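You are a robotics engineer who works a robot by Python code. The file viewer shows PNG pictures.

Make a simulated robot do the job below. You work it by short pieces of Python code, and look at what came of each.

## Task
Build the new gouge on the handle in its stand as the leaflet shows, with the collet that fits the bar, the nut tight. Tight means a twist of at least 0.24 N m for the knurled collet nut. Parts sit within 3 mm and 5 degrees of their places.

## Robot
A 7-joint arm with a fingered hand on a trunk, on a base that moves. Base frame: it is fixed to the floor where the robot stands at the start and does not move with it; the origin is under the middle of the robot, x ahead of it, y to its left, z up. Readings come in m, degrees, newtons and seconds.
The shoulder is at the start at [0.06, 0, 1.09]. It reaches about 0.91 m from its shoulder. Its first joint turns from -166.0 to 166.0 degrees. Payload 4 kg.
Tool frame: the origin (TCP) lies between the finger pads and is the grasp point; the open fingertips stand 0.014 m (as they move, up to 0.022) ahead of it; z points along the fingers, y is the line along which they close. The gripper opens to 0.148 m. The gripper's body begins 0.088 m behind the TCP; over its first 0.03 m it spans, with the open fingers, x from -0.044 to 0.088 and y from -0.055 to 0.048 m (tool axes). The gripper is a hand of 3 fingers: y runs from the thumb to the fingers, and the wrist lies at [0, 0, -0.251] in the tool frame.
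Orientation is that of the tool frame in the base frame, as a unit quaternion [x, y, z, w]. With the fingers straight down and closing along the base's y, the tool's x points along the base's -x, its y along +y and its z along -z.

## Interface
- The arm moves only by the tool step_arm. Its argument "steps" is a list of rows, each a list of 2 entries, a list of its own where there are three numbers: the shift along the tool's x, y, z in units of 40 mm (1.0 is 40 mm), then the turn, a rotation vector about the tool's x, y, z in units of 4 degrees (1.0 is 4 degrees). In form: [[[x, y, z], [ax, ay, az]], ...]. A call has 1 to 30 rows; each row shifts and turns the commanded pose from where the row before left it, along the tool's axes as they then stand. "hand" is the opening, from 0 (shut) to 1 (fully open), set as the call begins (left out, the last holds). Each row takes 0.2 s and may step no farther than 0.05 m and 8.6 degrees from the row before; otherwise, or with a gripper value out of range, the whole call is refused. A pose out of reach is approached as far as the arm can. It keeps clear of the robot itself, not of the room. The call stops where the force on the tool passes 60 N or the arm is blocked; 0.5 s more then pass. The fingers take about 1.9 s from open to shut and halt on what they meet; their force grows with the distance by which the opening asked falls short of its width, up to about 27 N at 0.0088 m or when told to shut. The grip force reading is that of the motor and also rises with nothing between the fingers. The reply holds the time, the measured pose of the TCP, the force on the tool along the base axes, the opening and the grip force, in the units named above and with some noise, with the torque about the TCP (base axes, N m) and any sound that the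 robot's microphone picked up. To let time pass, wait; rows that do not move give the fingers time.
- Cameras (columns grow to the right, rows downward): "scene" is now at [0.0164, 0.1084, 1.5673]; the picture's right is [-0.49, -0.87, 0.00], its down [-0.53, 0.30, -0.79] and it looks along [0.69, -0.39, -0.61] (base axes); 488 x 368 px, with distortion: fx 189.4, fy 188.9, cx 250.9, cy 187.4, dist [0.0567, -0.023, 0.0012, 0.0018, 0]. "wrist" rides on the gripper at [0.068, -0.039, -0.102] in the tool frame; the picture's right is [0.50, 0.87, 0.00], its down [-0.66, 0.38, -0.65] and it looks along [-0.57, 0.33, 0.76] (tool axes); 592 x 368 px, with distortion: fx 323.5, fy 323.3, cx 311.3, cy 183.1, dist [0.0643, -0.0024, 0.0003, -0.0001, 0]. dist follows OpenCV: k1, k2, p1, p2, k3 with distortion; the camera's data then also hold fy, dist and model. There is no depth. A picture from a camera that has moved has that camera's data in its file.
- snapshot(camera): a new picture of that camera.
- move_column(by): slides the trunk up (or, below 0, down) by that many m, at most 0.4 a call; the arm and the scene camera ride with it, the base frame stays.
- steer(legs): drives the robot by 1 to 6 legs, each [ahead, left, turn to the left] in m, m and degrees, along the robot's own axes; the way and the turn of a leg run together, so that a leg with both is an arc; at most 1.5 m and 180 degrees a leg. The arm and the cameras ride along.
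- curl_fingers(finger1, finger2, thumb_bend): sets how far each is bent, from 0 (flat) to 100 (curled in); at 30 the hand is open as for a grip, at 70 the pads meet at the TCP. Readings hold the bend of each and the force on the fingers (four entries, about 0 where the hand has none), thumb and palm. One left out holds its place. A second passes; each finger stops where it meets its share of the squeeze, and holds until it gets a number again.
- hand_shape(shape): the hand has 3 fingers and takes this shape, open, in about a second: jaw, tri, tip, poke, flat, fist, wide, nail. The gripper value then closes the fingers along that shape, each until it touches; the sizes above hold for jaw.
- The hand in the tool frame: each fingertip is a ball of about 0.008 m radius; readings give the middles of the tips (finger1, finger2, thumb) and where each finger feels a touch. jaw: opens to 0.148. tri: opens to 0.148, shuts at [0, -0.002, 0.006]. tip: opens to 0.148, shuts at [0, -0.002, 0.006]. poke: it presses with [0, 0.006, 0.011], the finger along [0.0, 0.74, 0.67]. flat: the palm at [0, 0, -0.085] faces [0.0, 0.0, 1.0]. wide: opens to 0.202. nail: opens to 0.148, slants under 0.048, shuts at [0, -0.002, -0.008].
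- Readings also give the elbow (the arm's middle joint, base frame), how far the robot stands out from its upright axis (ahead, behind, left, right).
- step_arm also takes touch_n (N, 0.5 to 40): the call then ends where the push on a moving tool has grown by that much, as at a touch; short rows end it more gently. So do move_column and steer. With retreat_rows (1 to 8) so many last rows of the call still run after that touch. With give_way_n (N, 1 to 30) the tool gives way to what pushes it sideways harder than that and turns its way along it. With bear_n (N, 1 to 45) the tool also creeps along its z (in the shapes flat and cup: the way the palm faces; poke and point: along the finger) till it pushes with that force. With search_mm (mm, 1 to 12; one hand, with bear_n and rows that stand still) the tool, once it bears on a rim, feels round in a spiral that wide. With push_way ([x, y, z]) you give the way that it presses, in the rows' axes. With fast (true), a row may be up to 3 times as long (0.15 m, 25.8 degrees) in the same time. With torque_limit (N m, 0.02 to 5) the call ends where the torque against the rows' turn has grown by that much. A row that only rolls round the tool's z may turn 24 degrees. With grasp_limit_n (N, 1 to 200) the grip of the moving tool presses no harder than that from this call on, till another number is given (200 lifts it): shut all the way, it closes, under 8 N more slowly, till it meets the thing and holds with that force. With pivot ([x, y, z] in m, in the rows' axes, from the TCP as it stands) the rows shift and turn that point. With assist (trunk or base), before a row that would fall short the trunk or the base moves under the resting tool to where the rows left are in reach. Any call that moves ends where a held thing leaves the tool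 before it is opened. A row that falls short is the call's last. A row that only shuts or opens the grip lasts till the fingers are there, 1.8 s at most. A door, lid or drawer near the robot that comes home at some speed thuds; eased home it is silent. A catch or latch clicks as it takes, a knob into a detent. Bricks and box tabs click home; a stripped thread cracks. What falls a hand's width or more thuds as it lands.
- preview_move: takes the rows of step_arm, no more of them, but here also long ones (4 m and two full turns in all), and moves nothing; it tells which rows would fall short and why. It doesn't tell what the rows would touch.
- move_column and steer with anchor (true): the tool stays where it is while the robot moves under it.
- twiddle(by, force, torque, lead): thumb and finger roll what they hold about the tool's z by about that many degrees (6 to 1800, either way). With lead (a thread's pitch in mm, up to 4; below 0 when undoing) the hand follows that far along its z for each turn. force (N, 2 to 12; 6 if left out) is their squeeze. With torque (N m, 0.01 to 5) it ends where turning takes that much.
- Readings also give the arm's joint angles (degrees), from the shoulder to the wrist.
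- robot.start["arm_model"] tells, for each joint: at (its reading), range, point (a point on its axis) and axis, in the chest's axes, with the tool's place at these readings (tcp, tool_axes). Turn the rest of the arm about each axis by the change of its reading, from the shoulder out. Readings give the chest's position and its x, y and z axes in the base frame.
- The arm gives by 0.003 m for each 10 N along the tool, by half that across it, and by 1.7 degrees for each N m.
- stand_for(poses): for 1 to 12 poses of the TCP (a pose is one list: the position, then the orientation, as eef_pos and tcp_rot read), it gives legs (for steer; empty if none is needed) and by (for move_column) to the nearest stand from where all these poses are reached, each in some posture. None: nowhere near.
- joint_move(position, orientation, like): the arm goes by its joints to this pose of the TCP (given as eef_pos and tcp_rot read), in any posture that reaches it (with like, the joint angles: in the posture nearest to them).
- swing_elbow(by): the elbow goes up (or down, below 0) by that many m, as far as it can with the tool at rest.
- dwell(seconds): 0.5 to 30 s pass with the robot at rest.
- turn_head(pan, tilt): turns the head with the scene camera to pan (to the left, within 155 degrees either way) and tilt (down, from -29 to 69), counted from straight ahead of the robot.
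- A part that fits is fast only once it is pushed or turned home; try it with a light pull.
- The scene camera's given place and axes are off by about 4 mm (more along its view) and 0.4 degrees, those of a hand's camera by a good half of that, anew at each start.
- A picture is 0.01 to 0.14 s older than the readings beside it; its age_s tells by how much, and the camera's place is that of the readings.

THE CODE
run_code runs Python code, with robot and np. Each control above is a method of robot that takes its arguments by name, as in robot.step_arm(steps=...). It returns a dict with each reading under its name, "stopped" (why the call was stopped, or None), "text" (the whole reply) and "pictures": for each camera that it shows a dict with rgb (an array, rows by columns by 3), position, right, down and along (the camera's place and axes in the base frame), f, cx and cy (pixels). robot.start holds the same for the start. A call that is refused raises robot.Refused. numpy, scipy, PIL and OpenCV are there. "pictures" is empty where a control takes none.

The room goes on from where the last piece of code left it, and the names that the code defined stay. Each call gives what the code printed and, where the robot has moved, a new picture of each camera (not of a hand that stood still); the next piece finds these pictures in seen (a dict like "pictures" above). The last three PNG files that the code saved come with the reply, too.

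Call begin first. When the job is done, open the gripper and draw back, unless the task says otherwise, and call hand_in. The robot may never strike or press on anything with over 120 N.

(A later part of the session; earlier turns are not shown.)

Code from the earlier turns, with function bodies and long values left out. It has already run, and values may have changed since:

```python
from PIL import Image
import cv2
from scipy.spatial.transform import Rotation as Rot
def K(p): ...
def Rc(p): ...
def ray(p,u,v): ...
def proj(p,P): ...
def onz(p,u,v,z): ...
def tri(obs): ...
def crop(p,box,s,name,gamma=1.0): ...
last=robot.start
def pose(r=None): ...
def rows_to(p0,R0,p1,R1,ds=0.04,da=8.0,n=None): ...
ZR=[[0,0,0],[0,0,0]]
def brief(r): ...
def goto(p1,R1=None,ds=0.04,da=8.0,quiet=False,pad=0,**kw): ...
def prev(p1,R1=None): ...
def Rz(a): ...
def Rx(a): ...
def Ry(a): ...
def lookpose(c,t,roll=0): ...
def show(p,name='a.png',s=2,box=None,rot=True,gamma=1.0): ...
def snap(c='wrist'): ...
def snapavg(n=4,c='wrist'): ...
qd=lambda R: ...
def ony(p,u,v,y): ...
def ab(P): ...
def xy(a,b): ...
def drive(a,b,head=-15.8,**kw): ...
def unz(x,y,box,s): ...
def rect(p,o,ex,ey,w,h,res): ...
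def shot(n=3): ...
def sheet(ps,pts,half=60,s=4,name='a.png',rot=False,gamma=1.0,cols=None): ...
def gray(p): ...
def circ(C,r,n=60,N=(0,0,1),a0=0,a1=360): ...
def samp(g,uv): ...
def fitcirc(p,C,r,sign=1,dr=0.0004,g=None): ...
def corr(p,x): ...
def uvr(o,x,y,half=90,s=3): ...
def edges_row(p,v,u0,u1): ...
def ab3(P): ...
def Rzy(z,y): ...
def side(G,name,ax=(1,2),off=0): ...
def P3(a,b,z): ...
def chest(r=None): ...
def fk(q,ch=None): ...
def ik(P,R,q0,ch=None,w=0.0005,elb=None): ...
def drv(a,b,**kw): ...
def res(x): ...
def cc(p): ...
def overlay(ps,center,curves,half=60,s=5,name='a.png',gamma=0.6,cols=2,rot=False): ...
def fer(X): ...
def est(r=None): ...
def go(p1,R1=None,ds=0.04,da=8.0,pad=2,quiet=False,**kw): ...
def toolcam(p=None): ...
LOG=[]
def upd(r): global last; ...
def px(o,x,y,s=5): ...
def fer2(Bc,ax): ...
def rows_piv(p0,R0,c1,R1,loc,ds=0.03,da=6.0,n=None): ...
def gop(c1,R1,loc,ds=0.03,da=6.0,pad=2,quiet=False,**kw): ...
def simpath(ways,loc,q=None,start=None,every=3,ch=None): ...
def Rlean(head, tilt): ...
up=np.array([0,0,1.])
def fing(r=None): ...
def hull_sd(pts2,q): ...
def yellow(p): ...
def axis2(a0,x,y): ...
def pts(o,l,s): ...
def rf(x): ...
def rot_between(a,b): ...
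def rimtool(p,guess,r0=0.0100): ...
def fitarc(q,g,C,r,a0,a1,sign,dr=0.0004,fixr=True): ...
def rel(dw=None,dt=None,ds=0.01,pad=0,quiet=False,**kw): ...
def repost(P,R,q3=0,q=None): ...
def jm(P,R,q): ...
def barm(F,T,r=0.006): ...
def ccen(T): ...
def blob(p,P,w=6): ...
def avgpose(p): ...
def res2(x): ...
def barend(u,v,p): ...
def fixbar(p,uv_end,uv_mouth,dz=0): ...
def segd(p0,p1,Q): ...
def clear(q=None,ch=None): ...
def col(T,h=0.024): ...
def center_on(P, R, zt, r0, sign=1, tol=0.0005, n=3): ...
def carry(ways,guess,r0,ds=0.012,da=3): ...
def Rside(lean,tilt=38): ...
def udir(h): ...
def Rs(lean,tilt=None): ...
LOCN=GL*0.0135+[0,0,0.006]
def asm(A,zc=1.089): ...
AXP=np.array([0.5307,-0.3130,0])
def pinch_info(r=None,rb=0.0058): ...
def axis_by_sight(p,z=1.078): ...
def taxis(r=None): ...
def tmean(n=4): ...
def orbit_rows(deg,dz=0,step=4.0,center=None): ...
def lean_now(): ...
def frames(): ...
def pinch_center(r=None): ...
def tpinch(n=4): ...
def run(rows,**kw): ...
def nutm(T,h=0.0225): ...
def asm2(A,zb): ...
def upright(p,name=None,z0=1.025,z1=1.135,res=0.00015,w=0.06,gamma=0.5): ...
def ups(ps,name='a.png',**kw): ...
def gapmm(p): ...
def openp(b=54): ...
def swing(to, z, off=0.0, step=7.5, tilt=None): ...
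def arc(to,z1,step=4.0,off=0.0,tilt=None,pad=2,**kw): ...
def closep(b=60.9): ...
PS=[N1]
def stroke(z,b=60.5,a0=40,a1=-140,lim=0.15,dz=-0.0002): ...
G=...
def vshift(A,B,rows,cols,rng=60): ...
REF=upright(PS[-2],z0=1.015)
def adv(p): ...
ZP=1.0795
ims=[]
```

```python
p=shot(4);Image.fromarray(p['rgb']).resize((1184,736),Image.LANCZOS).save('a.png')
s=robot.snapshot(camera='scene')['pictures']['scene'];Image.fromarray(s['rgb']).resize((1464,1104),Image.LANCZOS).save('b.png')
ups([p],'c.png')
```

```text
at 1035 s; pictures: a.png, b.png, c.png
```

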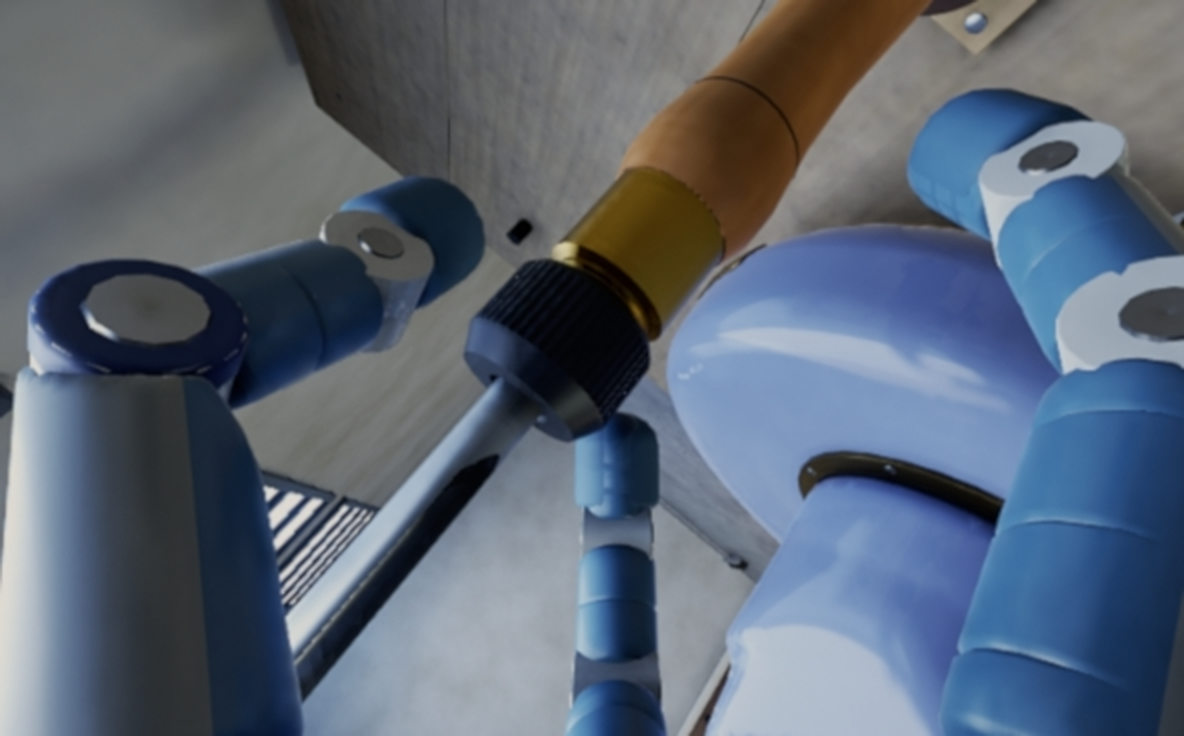

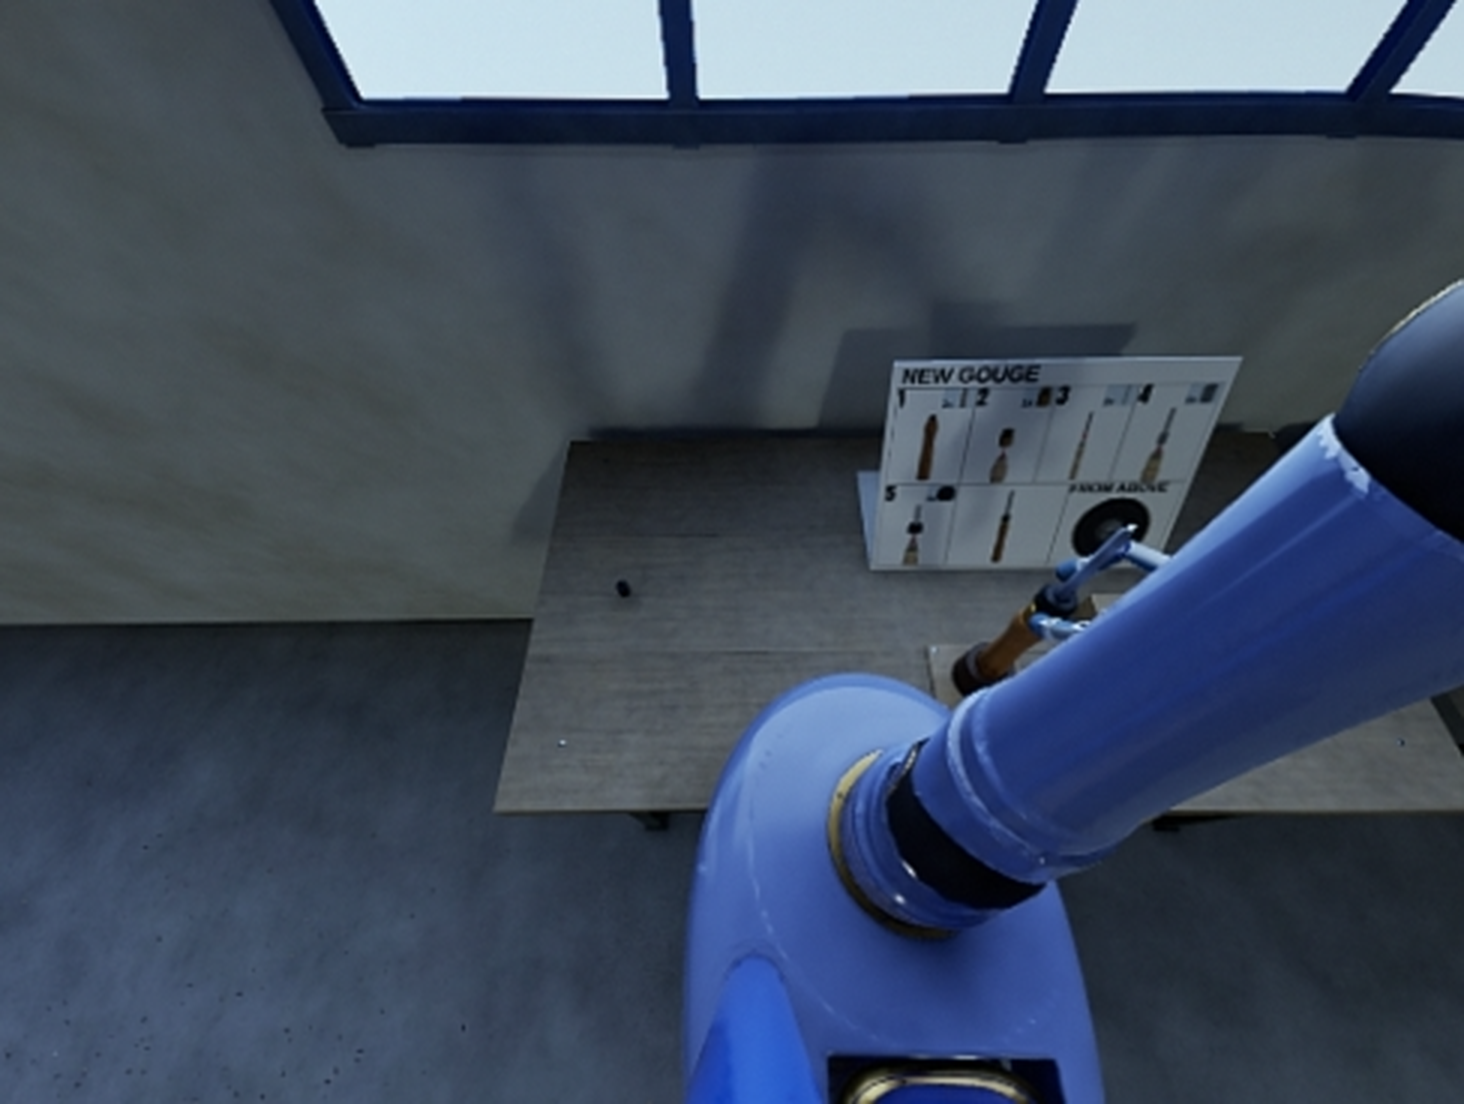

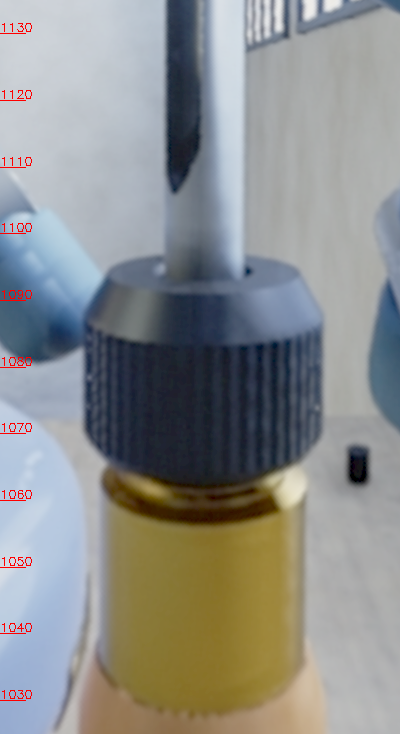

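```python
def mv(dw=(0,0,0),rv=(0,0,0),c=None,n=1,pad=2,**kw):
    tp,tR=pose();c=tp if c is None else np.array(c,float);loc=tR.T@(c-tp)
    rows,_=rows_piv(tp,tR,c+np.array(dw,float),Rot.from_rotvec(np.radians(np.array(rv,float))).as_matrix()@tR,loc,n=n)
    return run(rows+[ZR]*pad,**kw)
def stat(n=2,tag=''):
    t=last.get('touch');f=last['finger forces']
    if not(t and t[1] and t[2]):
        r=upd(robot.dwell(seconds=0.5));print(tag,'no pinch',f,r['mean force']);return None
    T,F=tpinch(n);r=last;t=r['touch'];f=r['finger forces'];tp,tR=pose();c=pinch_center();ax=c-(AXP+up*0.875);ax/=np.linalg.norm(ax)
    tm=(np.array(r['fingertips'][1])+np.array(r['fingertips'][2]))/2;d=tR@((np.array(t[1])+np.array(t[2]))/2-tm);u,pl=frames();off=(c-AXP)[:2]
    print(tag,'lean %.1f T %.3f'%(lean_now(),T@ax),T,'F',F,'Fpl %.1f Fu %.1f'%(F@pl,F@u),'f2 %.1f th %.1f'%(f[1],f[4]),'b',r['bend'][1:],'off %.1f@%.0f'%(np.linalg.norm(off)*1000,np.degrees(np.arctan2(off[1],off[0]))),'z %.4f'%c[2],'du %.1f dz %.1f'%(d@u*1000,d[2]*1000),'w %.1f'%(np.linalg.norm(np.array(t[1])-np.array(t[2]))*1000))
    return T@ax,F,c,ax
swing(-100,ZP,step=6)
u,pl=frames();print(u,pl,np.degrees(np.arctan2(pl[1],pl[0])))
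r=upd(robot.dwell(seconds=2));F0=np.array(r['mean force']);print(F0,r['wrist_torque'])
p0=shot(3)
closep(61.8);stat()
p1=shot(3);ups([p0,p1])
```

```text
[-0.1734 -0.9848  0.    ] [-0.9846  0.1749  0.0014] 169.9249726834223
[-0.09 -0.02  0.11] [-0.01, -0.01, -0.02]
 lean -100.1 T 0.017 [0.01  0.084 0.017] F [0.18 0.26 3.46] Fpl -0.1 Fu -0.3 f2 12.7 th 12.5 b [60.0, 61.0] off 1.7@-145 z 1.0782 du 0.0 dz -0.4 w 34.7
at 1042 s; pictures: scene, wrist, a.png
```

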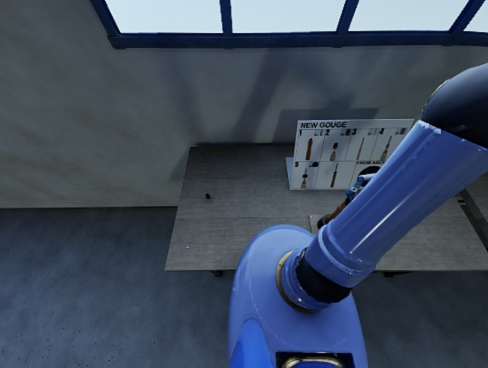

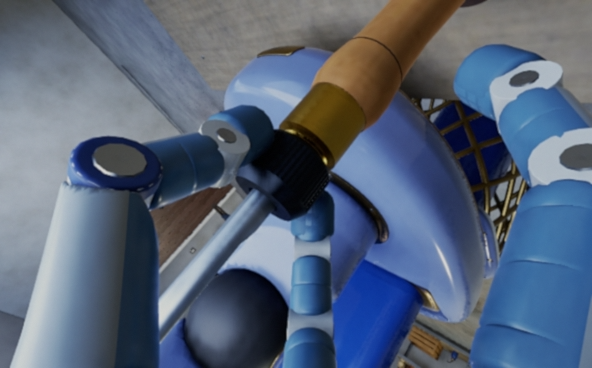

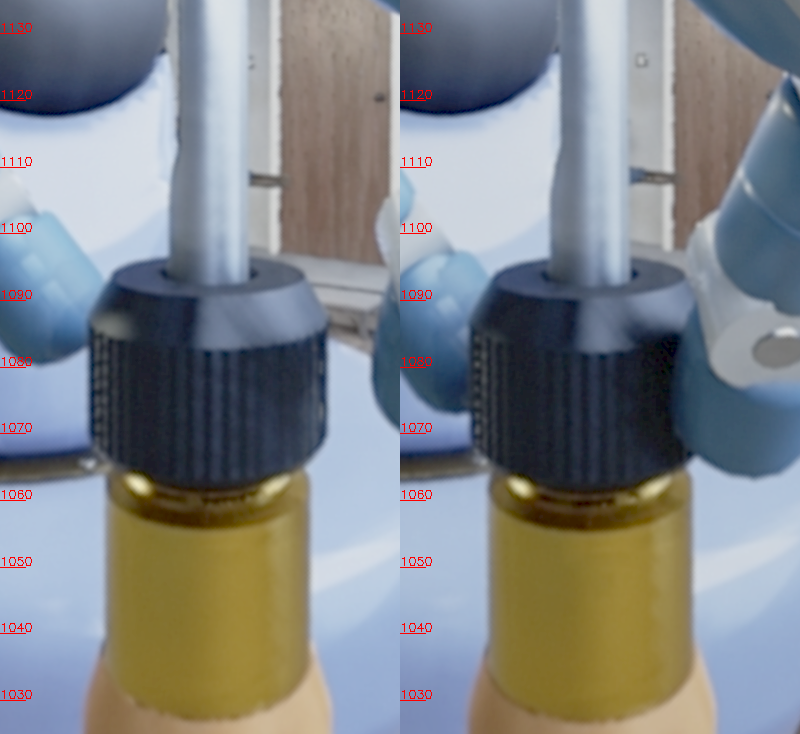

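```python
PIV=AXP+up*0.875;D=udir(187);AXL=np.cross(up,D)
mv(rv=AXL*4.5,c=PIV,n=6);s=stat(tag='4.5')
for i in range(10):
    if s is None or -(s[1]@D)>6.5:break
    mv(rv=AXL*0.35,c=PIV,n=1);s=stat(tag='%d'%i)
p2=shot(3);Image.fromarray(p2['rgb']).resize((1184,736),Image.LANCZOS).save('a.png')
```

```text
4.5 lean -104.4 T -0.038 [ 0.027  0.067 -0.035] F [2.22 0.33 3.54] Fpl -2.4 Fu -0.9 f2 11.7 th 14.0 b [60.0, 60.0] off 16.2@-172 z 1.0796 du -1.1 dz 0.7 w 35.6
0 lean -104.9 T -0.045 [-0.004 -0.013 -0.046] F [3.27 0.74 4.46] Fpl -3.4 Fu -1.6 f2 7.8 th 11.3 b [61.0, 62.0] off 16.6@-171 z 1.0778 du 0.3 dz -0.2 w 34.9
1 lean -105.5 T 0.019 [0.008 0.054 0.02 ] F [ 4.56 -0.08  2.24] Fpl -4.7 Fu -1.1 f2 8.8 th 13.8 b [59.0, 60.0] off 17.0@-173 z 1.0793 du -0.2 dz 0.2 w 33.1
2 lean -105.9 T -0.017 [-0.023 -0.044 -0.019] F [ 5.18 -0.39  0.68] Fpl -5.2 Fu -1.0 f2 4.1 th 6.1 b [60.0, 61.0] off 15.4@-178 z 1.0800 du 0.1 dz 0.8 w 35.7
3 lean -106.3 T -0.038 [-0.021 -0.016 -0.04 ] F [10.15  0.18  3.13] Fpl -10.2 Fu -3.0 f2 4.8 th 14.9 b [60.0, 61.0] off 19.0@-170 z 1.0785 du -0.2 dz 0.4 w 35.2
at 1053 s; pictures: scene, wrist, a.png
```

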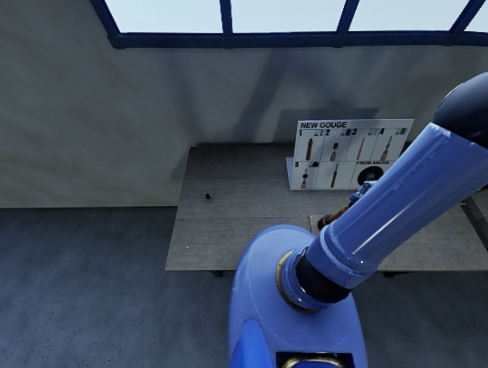

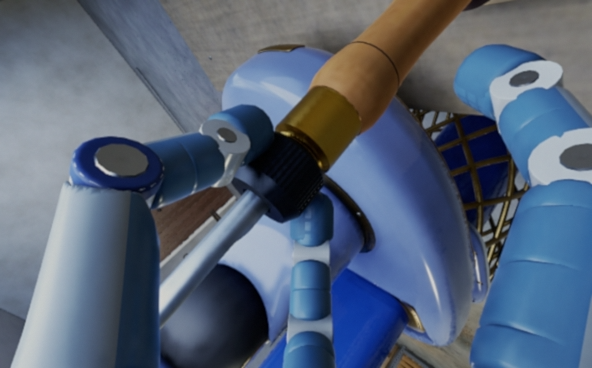

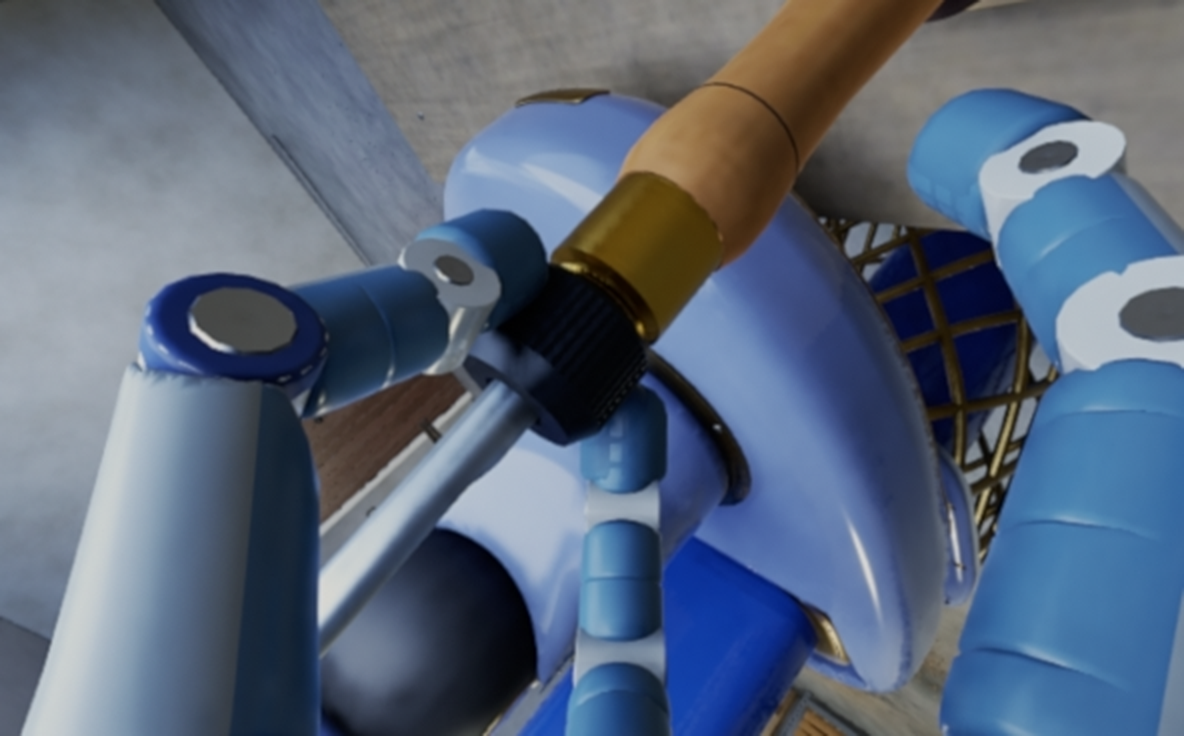

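```python
for i in range(6):
    r=upd(robot.dwell(seconds=0.5));print(r['finger forces'],r['bend'],r['mean force'],r['ft_force'],r['wrist_torque'],r['eef_pos'])
print(r['text'])
```

```text
[0.1, 4.8, 0.0, 0.1, 15.0, 0.0] [38.0, 60.0, 61.0] [10.29, 0.29, 3.25] [9.8, 1.4, 3.4] [0.03, 0.03, -0.13] [0.5121, -0.3298, 1.0739]
[0.1, 4.7, 0.0, 0.0, 14.9, 0.1] [38.0, 60.0, 61.0] [10.26, 0.38, 2.81] [11.1, 0.3, 2.5] [0.04, 0.04, -0.13] [0.5121, -0.3298, 1.0739]
[0.0, 4.8, 0.0, 0.0, 14.8, 0.1] [38.0, 60.0, 61.0] [10.15, 0.45, 3.23] [9.9, 0.9, 3.5] [0.0, 0.01, -0.16] [0.5121, -0.3298, 1.0739]
[0.0, 4.9, 0.1, 0.0, 14.9, 0.0] [38.0, 60.0, 61.0] [10.42, 0.26, 3.18] [9.9, 1.1, 3.8] [0.06, 0.02, -0.17] [0.5121, -0.3298, 1.0739]
[0.0, 4.9, 0.1, 0.0, 14.9, 0.0] [38.0, 60.0, 61.0] [10.58, 0.26, 3.45] [10.6, 1.0, 2.8] [0.03, 0.03, -0.13] [0.5121, -0.3298, 1.0739]
[0.1, 4.9, 0.0, 0.1, 14.8, 0.1] [38.0, 60.0, 61.0] [10.4, -0.13, 3.43] [10.0, 0.2, 4.1] [0.06, 0.01, -0.15] [0.5121, -0.3298, 1.074]
time_s: 1056.4
eef_pos: [0.5121, -0.3298, 1.074]
tcp_rot: [0.768, -0.52, -0.115, -0.356]
ft_force: [10.0, 0.2, 4.1]
mean force: [10.4, -0.13, 3.43]
wrist_torque: [0.06, 0.01, -0.15]
opening: 0.0675
finger_force: 10.0
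shape: fingers
bend: [38.0, 60.0, 61.0]
finger forces: [0.1, 4.9, 0.0, 0.1, 14.8, 0.1]
fingertips: [[0.0583, 0.0342, 0.0064], [-0.0226, 0.015, 0.0063], [0.0003, -0.0258, 0.0053]]
touch: [-, [-0.0204, 0.0101, 0.0065], [-0.0028, -0.0196, 0.0064]]
joint angles: [34.6, 21.6, -31.4, 117.3, 26.0, 88.2, 62.5]
elbow: [0.4577, -0.2444, 1.4571]
trunk travel left (down, up): [-0.591, -0.001]
robot x, y, heading: [0.3177, -0.0974, -16.2]
stands out: [0.353, 0.336, 0.33, 0.403]
chest position: [0.3197, -0.0964, 1.1558]
chest axes: [[0.9613, -0.2756, -0.001], [0.2756, 0.9613, -0.0004], [0.0011, 0.0001, 1.0]]
head pan, tilt: [0.1, 59.9]
at 1056 s; pictures: scene, wrist
```

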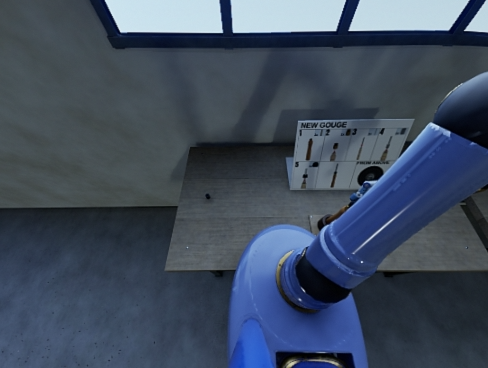

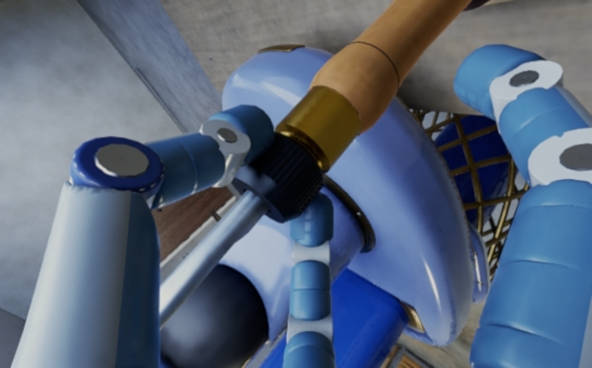

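```python
upd(robot.curl_fingers(finger2=64));s=stat(3,'sq')
PS=[shot(3)]
for i in range(6):
    if s is None or s[0]>0.29:break
    mv(rv=-2*s[3],c=s[2],n=1);s=stat(3,tag='%d'%i)
PS.append(shot(3))
Image.fromarray(np.vstack([cv2.resize(p['rgb'][60:330,130:420],None,fx=3,fy=3,interpolation=cv2.INTER_CUBIC) for p in PS])).save('a.png')
```

```text
sq lean -106.1 T 0.017 [0.024 0.072 0.019] F [ 7.65 -0.98  2.42] Fpl -7.9 Fu -1.2 f2 6.1 th 14.6 b [57.0, 60.0] off 16.5@178 z 1.0773 du -0.3 dz -0.6 w 34.9
0 lean -107.7 T 0.009 [0.02  0.064 0.011] F [ 9.36 -1.86  2.09] Fpl -9.7 Fu -1.1 f2 5.8 th 15.0 b [57.0, 60.0] off 17.9@-177 z 1.0769 du -0.2 dz -0.6 w 34.7
1 lean -109.5 T -0.005 [ 0.02   0.042 -0.003] F [ 5.33 -2.49  1.35] Fpl -5.9 Fu 0.6 f2 6.2 th 12.6 b [58.0, 60.0] off 17.3@-177 z 1.0765 du -1.5 dz -0.6 w 32.4
2 lean -111.7 T 0.008 [0.034 0.058 0.011] F [ 5.06 -2.18  2.75] Fpl -5.7 Fu 0.2 f2 6.2 th 11.6 b [58.0, 61.0] off 18.1@-178 z 1.0763 du -2.0 dz 0.1 w 32.8
3 lean -113.4 T -0.000 [0.044 0.059 0.004] F [ 6.27 -3.03  1.31] Fpl -7.0 Fu 0.3 f2 5.9 th 12.1 b [58.0, 61.0] off 17.2@-176 z 1.0769 du -1.5 dz 0.5 w 32.4
4 lean -115.4 T -0.011 [ 0.011  0.034 -0.01 ] F [ 5.91 -2.69  1.15] Fpl -6.6 Fu -0.1 f2 5.6 th 11.8 b [58.0, 61.0] off 18.2@-177 z 1.0762 du -1.7 dz 0.0 w 33.7
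5 lean -117.5 T -0.001 [0.022 0.029 0.001] F [ 4.71 -2.21  1.52] Fpl -5.3 Fu -0.2 f2 6.1 th 10.9 b [58.0, 61.0] off 17.5@-178 z 1.0760 du -1.9 dz 0.3 w 33.4
at 1073 s; pictures: scene, wrist, a.png
```

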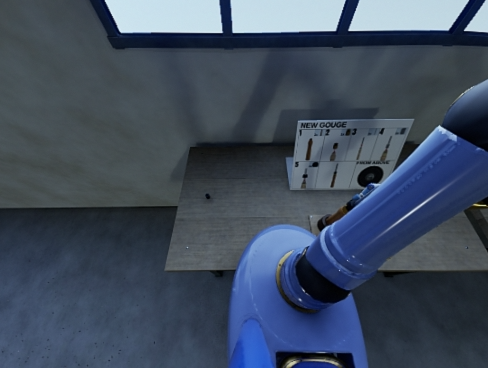

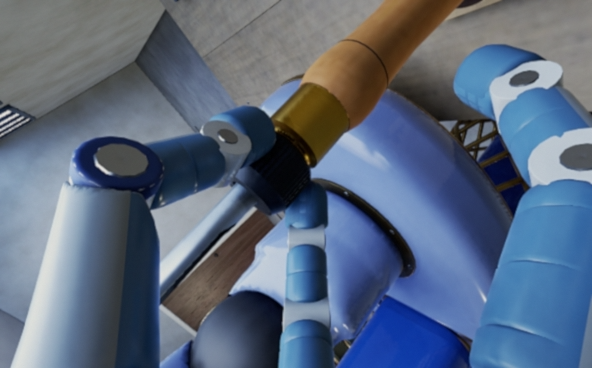

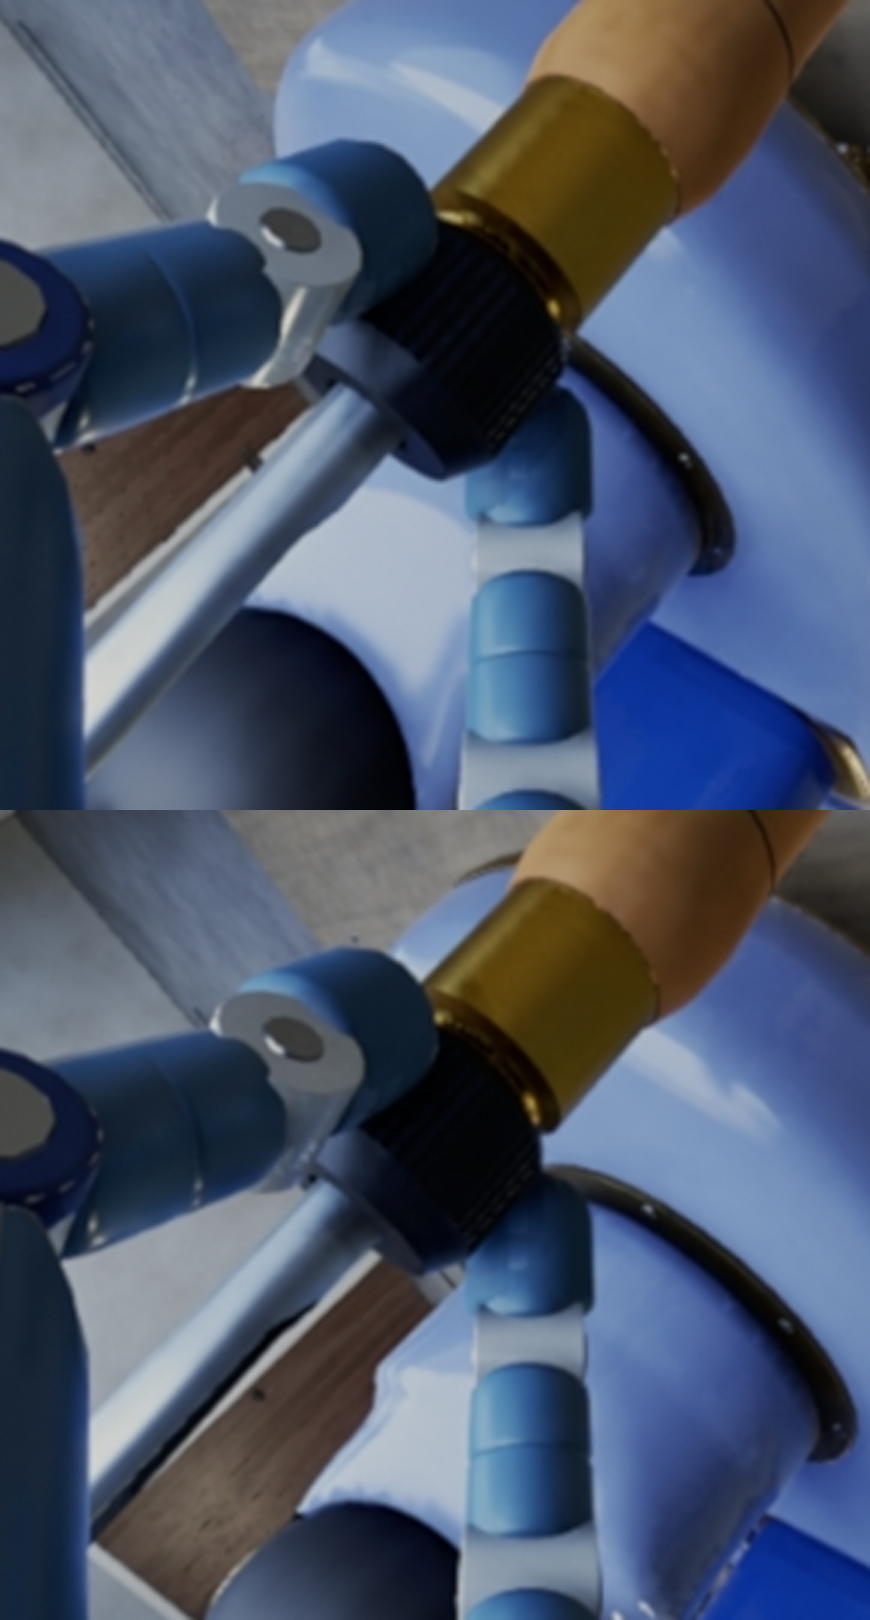

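```python
prev=None
for L in LOG[-62:]:
    k=(tuple(L['bend']),tuple(np.round(L['fingertips'][1],3)),round(L['finger forces'][1]))
    if k!=prev: print(L['time_s'],L['bend'],L['finger forces'][1],L['finger forces'][4],L['finger_force'],L['fingertips'][1],L['fingertips'][2],L.get('touch') and L['touch'][1:],L['ft_force'])
    prev=k
```

```text
1023.8 [38.0, 54.0, 54.0] 0.1 0.1 0.0 [-0.0334, 0.0186, 0.0061] [0.0, -0.0384, 0.0066] None [-0.1, -0.1, -1.4]
1040.0 [38.0, 59.0, 58.0] 0.2 0.0 0.3 [-0.0247, 0.0145, 0.0057] [0.0003, -0.0304, 0.006] None [-0.4, 0.8, 0.4]
1041.3 [38.0, 60.0, 61.0] 12.4 12.3 12.6 [-0.0223, 0.0145, 0.0065] [0.0004, -0.0251, 0.006] [[-0.0194, 0.0102, 0.0068], [-0.0031, -0.0203, 0.0061]] [-0.9, -0.6, 3.0]
1042.3 [38.0, 60.0, 61.0] 12.7 12.5 12.5 [-0.0223, 0.0145, 0.0065] [0.0004, -0.0251, 0.006] [[-0.0189, 0.0102, 0.0067], [-0.0025, -0.0204, 0.0064]] [-0.1, 0.8, 3.4]
1043.9 [38.0, 60.0, 60.0] 11.7 14.1 12.9 [-0.0212, 0.0137, 0.0069] [0.0004, -0.0251, 0.006] [[-0.0203, 0.0095, 0.0074], [-0.0032, -0.021, 0.0061]] [2.1, 0.3, 4.4]
1046.0 [38.0, 61.0, 61.0] 5.3 7.6 7.0 [-0.0211, 0.0124, 0.0056] [-0.0005, -0.0281, 0.0068] [[-0.0185, 0.0074, 0.006], [-0.0029, -0.0225, 0.0072]] [2.0, 0.8, 3.8]
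1046.5 [38.0, 61.0, 62.0] 7.8 11.3 9.4 [-0.02, 0.0142, 0.0066] [0.0003, -0.0274, 0.0064] [[-0.0173, 0.0087, 0.0057], [-0.0021, -0.0219, 0.0076]] [2.6, 0.6, 4.7]
1048.0 [38.0, 60.0, 59.0] 6.0 9.5 7.9 [-0.0233, 0.0122, 0.0082] [-0.0002, -0.028, 0.0052] [[-0.0203, 0.0062, 0.0066], [-0.003, -0.023, 0.0052]] [2.9, -0.4, -0.1]
1048.5 [38.0, 59.0, 60.0] 8.9 13.7 11.4 [-0.0235, 0.013, 0.0082] [0.0004, -0.0265, 0.0055] [[-0.0197, 0.0075, 0.0082], [-0.0031, -0.0209, 0.0049]] [4.7, -0.1, 2.6]
1049.0 [38.0, 59.0, 60.0] 8.8 13.8 11.1 [-0.0234, 0.0129, 0.0074] [0.0004, -0.0265, 0.0055] [[-0.0205, 0.0078, 0.0081], [-0.0038, -0.0206, 0.0048]] [5.5, -0.7, 2.5]
1050.0 [38.0, 63.0, 62.0] 6.1 11.6 9.4 [-0.0182, 0.0137, 0.0047] [0.0001, -0.0283, 0.01] [[-0.0149, 0.0093, 0.0045], [-0.0017, -0.0227, 0.0077]] [4.8, 1.7, 3.3]
1050.5 [38.0, 58.0, 58.0] 4.1 8.9 7.0 [-0.0261, 0.0113, 0.0084] [-0.0002, -0.0278, 0.0041] [[-0.0232, 0.0057, 0.0082], [-0.0029, -0.023, 0.0042]] [5.0, -1.0, -0.5]
1051.1 [38.0, 60.0, 61.0] 4.1 6.1 4.7 [-0.0244, 0.0101, 0.0067] [0.0004, -0.0292, 0.0085] [[-0.021, 0.0056, 0.0062], [-0.0036, -0.0255, 0.0077]] [2.5, 0.3, -0.1]
1052.4 [38.0, 60.0, 61.0] 4.8 14.7 9.2 [-0.0226, 0.015, 0.0063] [0.0003, -0.0258, 0.0053] [[-0.0206, 0.0103, 0.0058], [-0.0027, -0.0205, 0.0061]] [10.0, 0.6, 4.0]
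1057.7 [38.0, 60.0, 60.0] 4.1 7.9 5.9 [-0.0217, 0.0121, 0.0086] [0.0, -0.029, 0.0073] [[-0.0194, 0.0071, 0.0095], [-0.0028, -0.024, 0.0068]] [4.1, 0.6, 2.2]
1058.2 [38.0, 57.0, 60.0] 6.4 14.7 10.7 [-0.0258, 0.0135, 0.0117] [-0.0005, -0.0235, 0.0052] [[-0.0216, 0.0098, 0.0097], [-0.003, -0.021, 0.0057]] [8.4, -2.6, 2.8]
1058.7 [38.0, 57.0, 60.0] 6.2 14.6 10.3 [-0.0259, 0.0127, 0.01] [-0.0005, -0.0235, 0.0052] [[-0.0225, 0.0078, 0.012], [-0.0038, -0.0196, 0.006]] [8.7, -1.2, 3.1]
1059.2 [38.0, 57.0, 60.0] 6.1 14.6 10.2 [-0.0262, 0.0122, 0.0123] [-0.0005, -0.0235, 0.0052] [[-0.023, 0.0079, 0.0122], [-0.0026, -0.0199, 0.0066]] [8.8, -0.7, 3.1]
1062.4 [38.0, 60.0, 61.0] 4.3 8.8 6.8 [-0.0206, 0.0098, 0.0105] [0.0001, -0.0285, 0.0078] [[-0.0199, 0.0048, 0.0116], [-0.0043, -0.0255, 0.0087]] [4.6, -1.3, 2.6]
1062.9 [38.0, 59.0, 60.0] 4.2 8.5 6.2 [-0.0217, 0.0098, 0.0122] [0.0007, -0.0277, 0.0059] [[-0.0201, 0.0049, 0.0137], [-0.0037, -0.0244, 0.0075]] [4.1, -1.7, 0.9]
1063.4 [38.0, 58.0, 60.0] 6.1 12.6 9.0 [-0.0239, 0.0112, 0.0115] [0.0002, -0.0254, 0.0058] [[-0.0199, 0.0055, 0.0135], [-0.0042, -0.0216, 0.0074]] [6.4, -2.3, 1.5]
1064.5 [38.0, 58.0, 61.0] 6.0 11.8 8.7 [-0.0229, 0.0119, 0.0114] [0.0002, -0.0243, 0.0063] [[-0.0198, 0.0071, 0.0127], [-0.0043, -0.0212, 0.0065]] [5.1, -2.5, 1.6]
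1071.1 [38.0, 58.0, 61.0] 6.0 11.0 8.4 [-0.0229, 0.012, 0.0124] [0.0002, -0.0243, 0.0063] [[-0.0213, 0.007, 0.0135], [-0.0038, -0.0208, 0.0075]] [4.7, -1.9, 1.9]
at 1073 s; pictures: none, as the robot has not moved
```

```python
mv(rv=-AXL*5.3,c=PIV,n=8);stat(tag='up')
openp();gop(AXP+up*ZP,Rs(-110),LOCN,ds=0.003,pad=3)
p=shot(3);print(gapmm(p));ups([p])
shp=[L['shape'] for L in LOG if L.get('shape')!='fingers'];print(shp[-3:])
```

```text
up lean -113.0 T 0.033 [0.01  0.033 0.033] F [-0.2  -0.36  2.74] Fpl 0.0 Fu 0.4 f2 7.8 th 7.3 b [57.0, 62.0] off 5.7@152 z 1.0762 du -0.9 dz 0.6 w 32.0
t 1078.5 pos [ 0.5271 -0.325   1.0753] z [ 0.227  0.629 -0.744] y [-0.941 -0.053 -0.333] F [-0.7, 0.2, 0.2] T [-0.02, 0.02, 0.03] open 0.0778 ff 0.1 [0.1, 0.0, 0.0, 0.0, 0.0, 0.0] stop None
(np.float64(32.5), np.float64(1.0368), -78)
['jaw', 'jaw', 'jaw']
at 1079 s; pictures: scene, wrist, a.png
```

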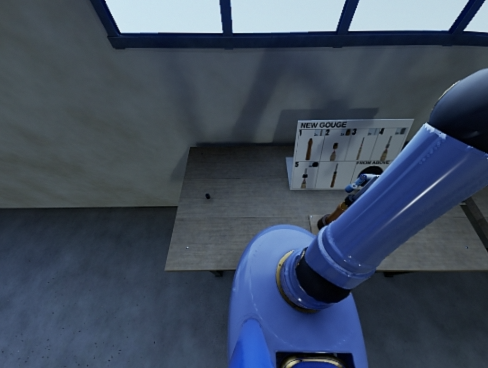

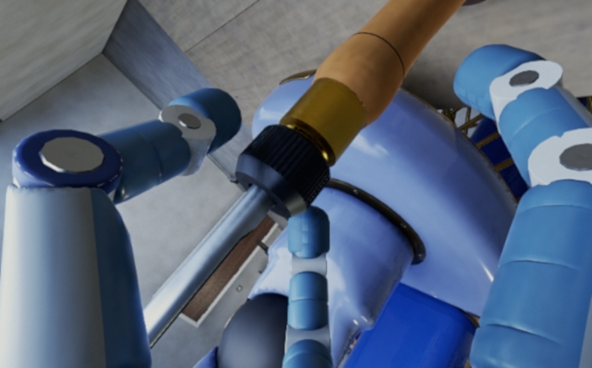

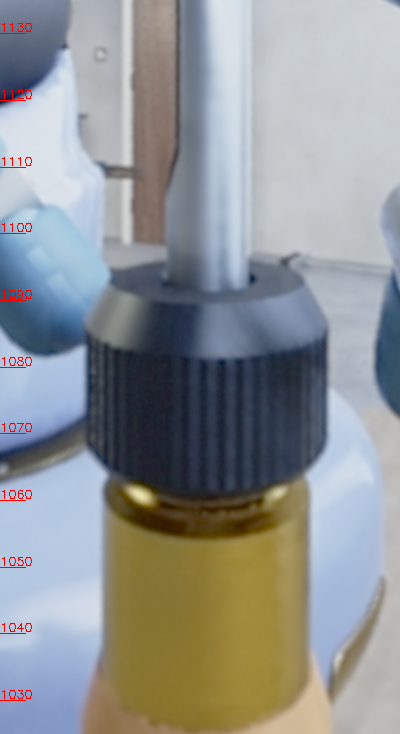

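```python
def hv(h,n=4,**kw):
    r=upd(robot.step_arm(steps=[ZR]*n,hand=h,**kw));f=r['finger forces']
    print('h',h,'open',r['opening'],'f',f[0],f[1],f[4],'ff',r['finger_force'],'bend',r.get('bend'),'tips',r['fingertips'],'touch',r.get('touch'),'F',r.get('mean force'));return r
for h in(0.40,0.31,0.27,0.245,0.22):
    r=hv(h)
    if r['finger forces'][0]>3:break
p=shot(3);Image.fromarray(p['rgb']).resize((1184,736),Image.LANCZOS).save('a.png')
```

```text
h 0.4 open 0.0586 f 0.0 0.0 0.0 ff 0.1 bend [54.0, 54.0, 54.0] tips [[0.033, 0.0183, 0.0061], [-0.0319, 0.019, 0.0053], [0.001, -0.0368, 0.0054]] touch None F [0.12, 0.05, 0.07]
h 0.31 open 0.0457 f 0.1 0.0 0.0 ff 0.2 bend [58.0, 58.0, 58.0] tips [[0.0255, 0.0147, 0.0065], [-0.0268, 0.0159, 0.0065], [-0.0002, -0.0313, 0.0061]] touch None F [0.13, 0.04, -0.2]
h 0.27 open 0.0371 f 0.0 1.5 1.9 ff 0.7 bend [61.0, 59.0, 60.0] tips [[0.0212, 0.012, 0.0055], [-0.0236, 0.0128, 0.0061], [-0.0006, -0.0274, 0.0061]] touch [None, [-0.0212, 0.0085, 0.0064], [-0.0027, -0.0225, 0.0061]] F [0.2, 0.12, 0.93]
h 0.245 open 0.0376 f 0.0 2.1 2.2 ff 2.8 bend [63.0, 59.0, 60.0] tips [[0.0197, 0.0119, 0.0053], [-0.0236, 0.0128, 0.0061], [-0.0006, -0.0274, 0.0061]] touch [None, [-0.0199, 0.0084, 0.0056], [-0.0029, -0.0208, 0.0064]] F [0.32, -0.13, 1.24]
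h 0.22 open 0.0358 f 1.9 6.7 7.0 ff 6.3 bend [66.0, 60.0, 60.0] tips [[0.0151, 0.0092, 0.0034], [-0.0234, 0.0136, 0.0056], [0.0001, -0.0257, 0.0057]] touch [[0.0145, 0.0062, 0.0111], [-0.0201, 0.0099, 0.0054], [-0.0042, -0.0213, 0.0053]] F [0.23, 0.07, 0.66]
at 1086 s; pictures: scene, wrist, a.png
```

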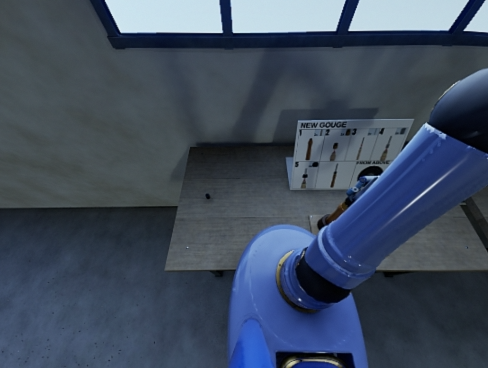

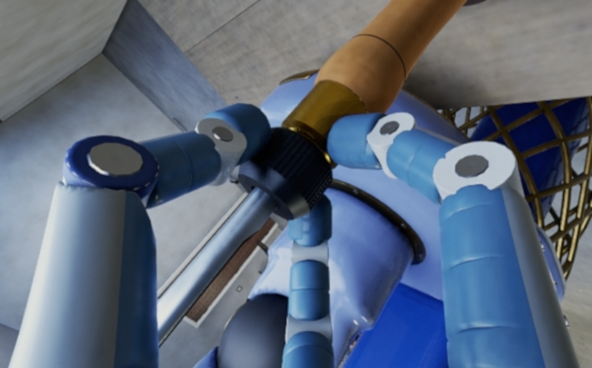

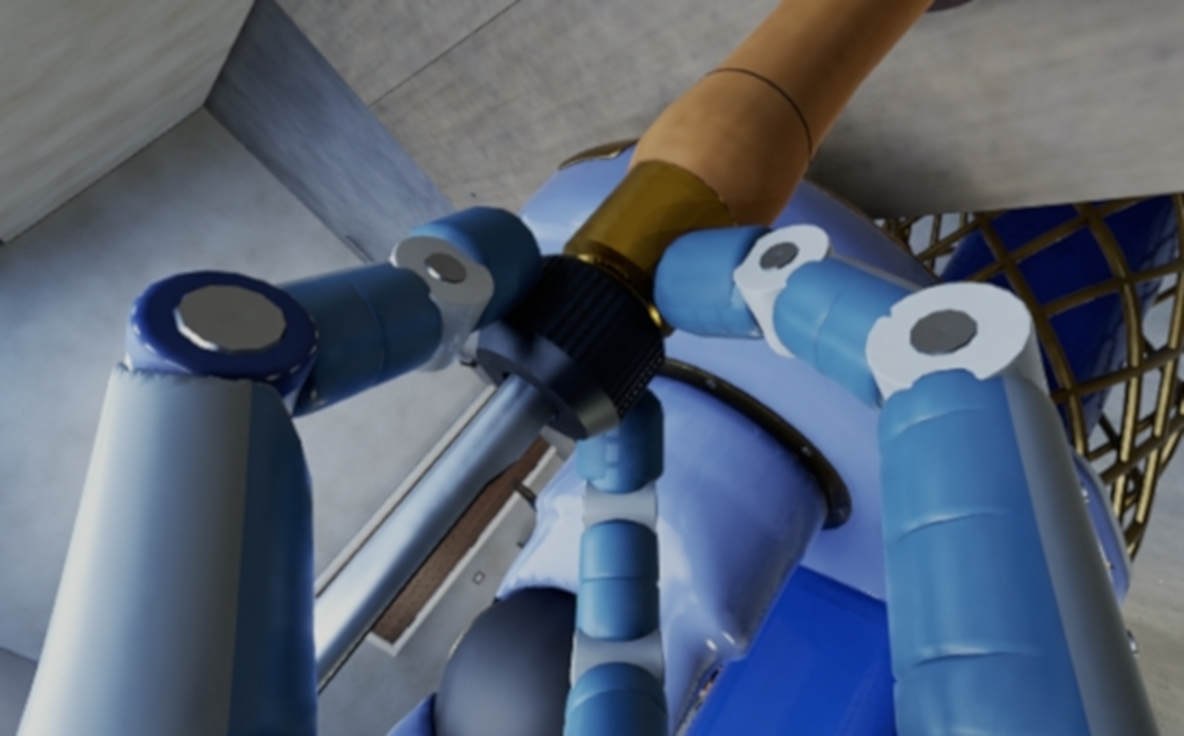

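```python
for h in(0.20,0.18):
    r=hv(h)
r=upd(robot.curl_fingers(finger1=50));fing()
s=stat(2)
p=shot(3);Image.fromarray(p['rgb']).resize((1184,736),Image.LANCZOS).save('a.png')
```

```text
h 0.2 open 0.0355 f 6.3 11.5 11.7 ff 13.1 bend [66.0, 60.0, 60.0] tips [[0.0149, 0.0075, 0.0024], [-0.0223, 0.0143, 0.0045], [0.0003, -0.0254, 0.0067]] touch [[0.0138, 0.0048, 0.0125], [-0.0202, 0.0091, 0.0049], [-0.003, -0.0205, 0.0057]] F [0.02, -0.26, 0.02]
h 0.18 open 0.0348 f 9.9 16.5 16.7 ff 17.7 bend [67.0, 61.0, 60.0] tips [[0.0136, 0.0077, 0.0028], [-0.0227, 0.0136, 0.0049], [0.0003, -0.0254, 0.0067]] touch [[0.0132, 0.0047, 0.012], [-0.0206, 0.0094, 0.0053], [-0.002, -0.0211, 0.006]] F [-0.16, -0.42, 0.26]
bend [53.0, 61.0, 60.0] f [0.0, 18.3, 18.2, 0.0] ff 17.7 tips [[0.0355, 0.0206, 0.0021], [-0.0216, 0.0148, 0.0051], [-0.0001, -0.0235, 0.0049]] touch [None, [-0.0192, 0.0104, 0.0045], [-0.0022, -0.02, 0.0044]] F [0.5, -0.1, 2.0]
 lean -110.0 T 0.009 [0.041 0.065 0.009] F [-0.08 -0.14  1.6 ] Fpl 0.0 Fu 0.2 f2 18.3 th 18.3 b [61.0, 60.0] off 1.0@-149 z 1.0802 du 0.2 dz 0.4 w 35.7
at 1090 s; pictures: scene, wrist, a.png
```

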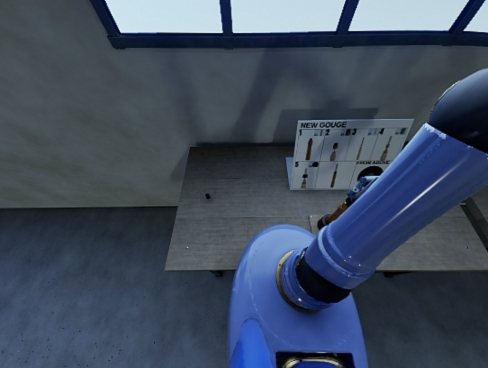

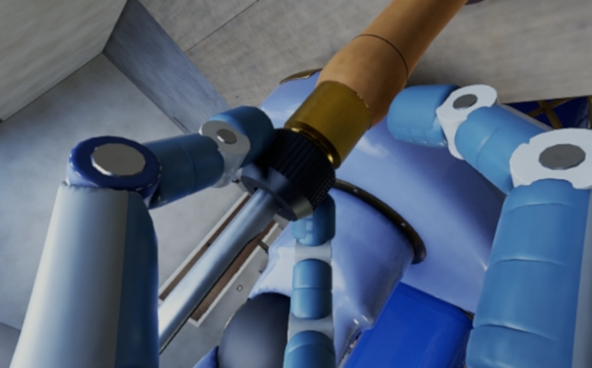

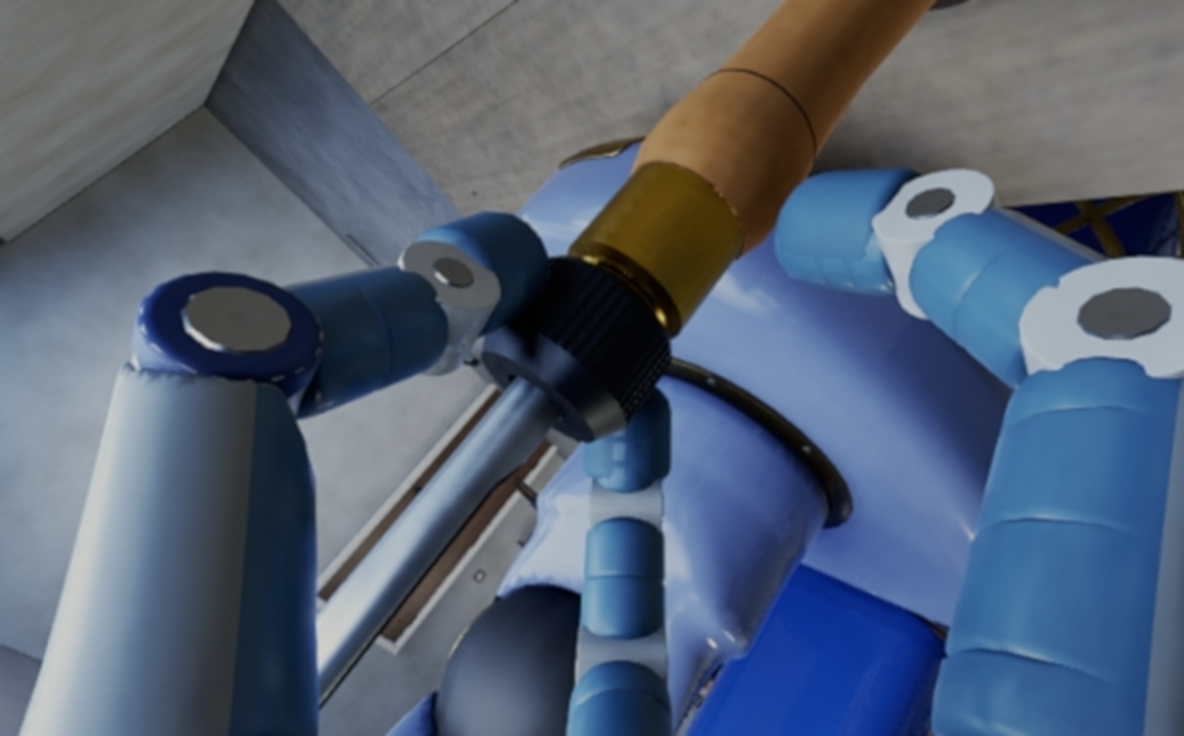

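```python
D=udir(165);AXL=np.cross(up,D)
mv(rv=AXL*4.0,c=PIV,n=8);s=stat(tag='4.0');LEANED=4.0
for i in range(10):
    if s is None or -(s[1]@D)>4.5:break
    mv(rv=AXL*0.3,c=PIV,n=2);LEANED+=0.3;s=stat(tag='%.1f'%LEANED)
PS=[shot(3)]
for i in range(6):
    if s is None or s[0]>0.27:break
    mv(rv=-2.5*s[3],c=s[2],n=2);s=stat(3,tag='%d'%i)
PS.append(shot(3))
Image.fromarray(np.vstack([cv2.resize(p['rgb'][60:330,130:420],None,fx=2.5,fy=2.5,interpolation=cv2.INTER_CUBIC) for p in PS])).save('a.png')
```

```text
4.0 lean -114.3 T -0.011 [ 0.039  0.055 -0.009] F [2.27 0.01 3.11] Fpl -2.3 Fu -0.9 f2 18.3 th 20.4 b [61.0, 60.0] off 14.1@170 z 1.0806 du 0.2 dz 0.1 w 34.3
4.3 lean -114.4 T 0.004 [-0.007  0.021  0.003] F [ 3.2  -0.29  4.73] Fpl -3.4 Fu -1.1 f2 17.8 th 21.1 b [61.0, 60.0] off 15.6@168 z 1.0800 du 0.2 dz -0.0 w 34.9
4.6 lean -114.9 T -0.021 [ 0.023  0.028 -0.02 ] F [ 4.07 -0.46  4.64] Fpl -4.3 Fu -1.3 f2 17.4 th 21.9 b [61.0, 60.0] off 15.6@171 z 1.0803 du 0.4 dz -0.1 w 34.9
4.9 lean -115.1 T -0.011 [ 0.018  0.045 -0.01 ] F [ 5.56 -0.7   5.24] Fpl -5.9 Fu -1.7 f2 16.8 th 22.8 b [61.0, 60.0] off 15.7@170 z 1.0801 du 0.5 dz -0.4 w 34.3
0 lean -117.4 T -0.008 [ 0.011  0.064 -0.008] F [ 5.12 -0.95  4.83] Fpl -5.5 Fu -1.5 f2 17.1 th 22.5 b [62.0, 60.0] off 15.1@166 z 1.0795 du 0.2 dz 0.2 w 35.9
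1 lean -119.8 T 0.048 [0.008 0.041 0.048] F [ 4.5  -0.84  5.52] Fpl -4.9 Fu -1.5 f2 17.5 th 22.5 b [62.0, 60.0] off 15.8@167 z 1.0799 du 0.4 dz 1.0 w 35.3
2 lean -122.0 T 0.027 [0.004 0.049 0.027] F [ 4.24 -0.54  5.23] Fpl -4.4 Fu -1.8 f2 17.7 th 22.2 b [62.0, 60.0] off 15.5@170 z 1.0795 du 1.0 dz 0.5 w 34.2
3 lean -124.6 T 0.046 [0.014 0.043 0.047] F [ 4.22 -0.67  5.25] Fpl -4.4 Fu -1.8 f2 17.6 th 22.1 b [62.0, 60.0] off 17.1@168 z 1.0796 du -0.1 dz -0.7 w 35.3
4 lean -127.0 T 0.022 [0.036 0.036 0.025] F [ 4.36 -0.51  5.46] Fpl -4.4 Fu -2.2 f2 17.5 th 22.0 b [62.0, 60.0] off 16.9@171 z 1.0793 du 0.5 dz -0.9 w 34.3
5 lean -129.2 T 0.023 [0.036 0.023 0.026] F [ 3.49 -0.18  4.44] Fpl -3.3 Fu -2.1 f2 17.8 th 21.5 b [63.0, 60.0] off 15.6@171 z 1.0798 du 0.3 dz -0.7 w 35.2
at 1114 s; pictures: scene, wrist, a.png
```

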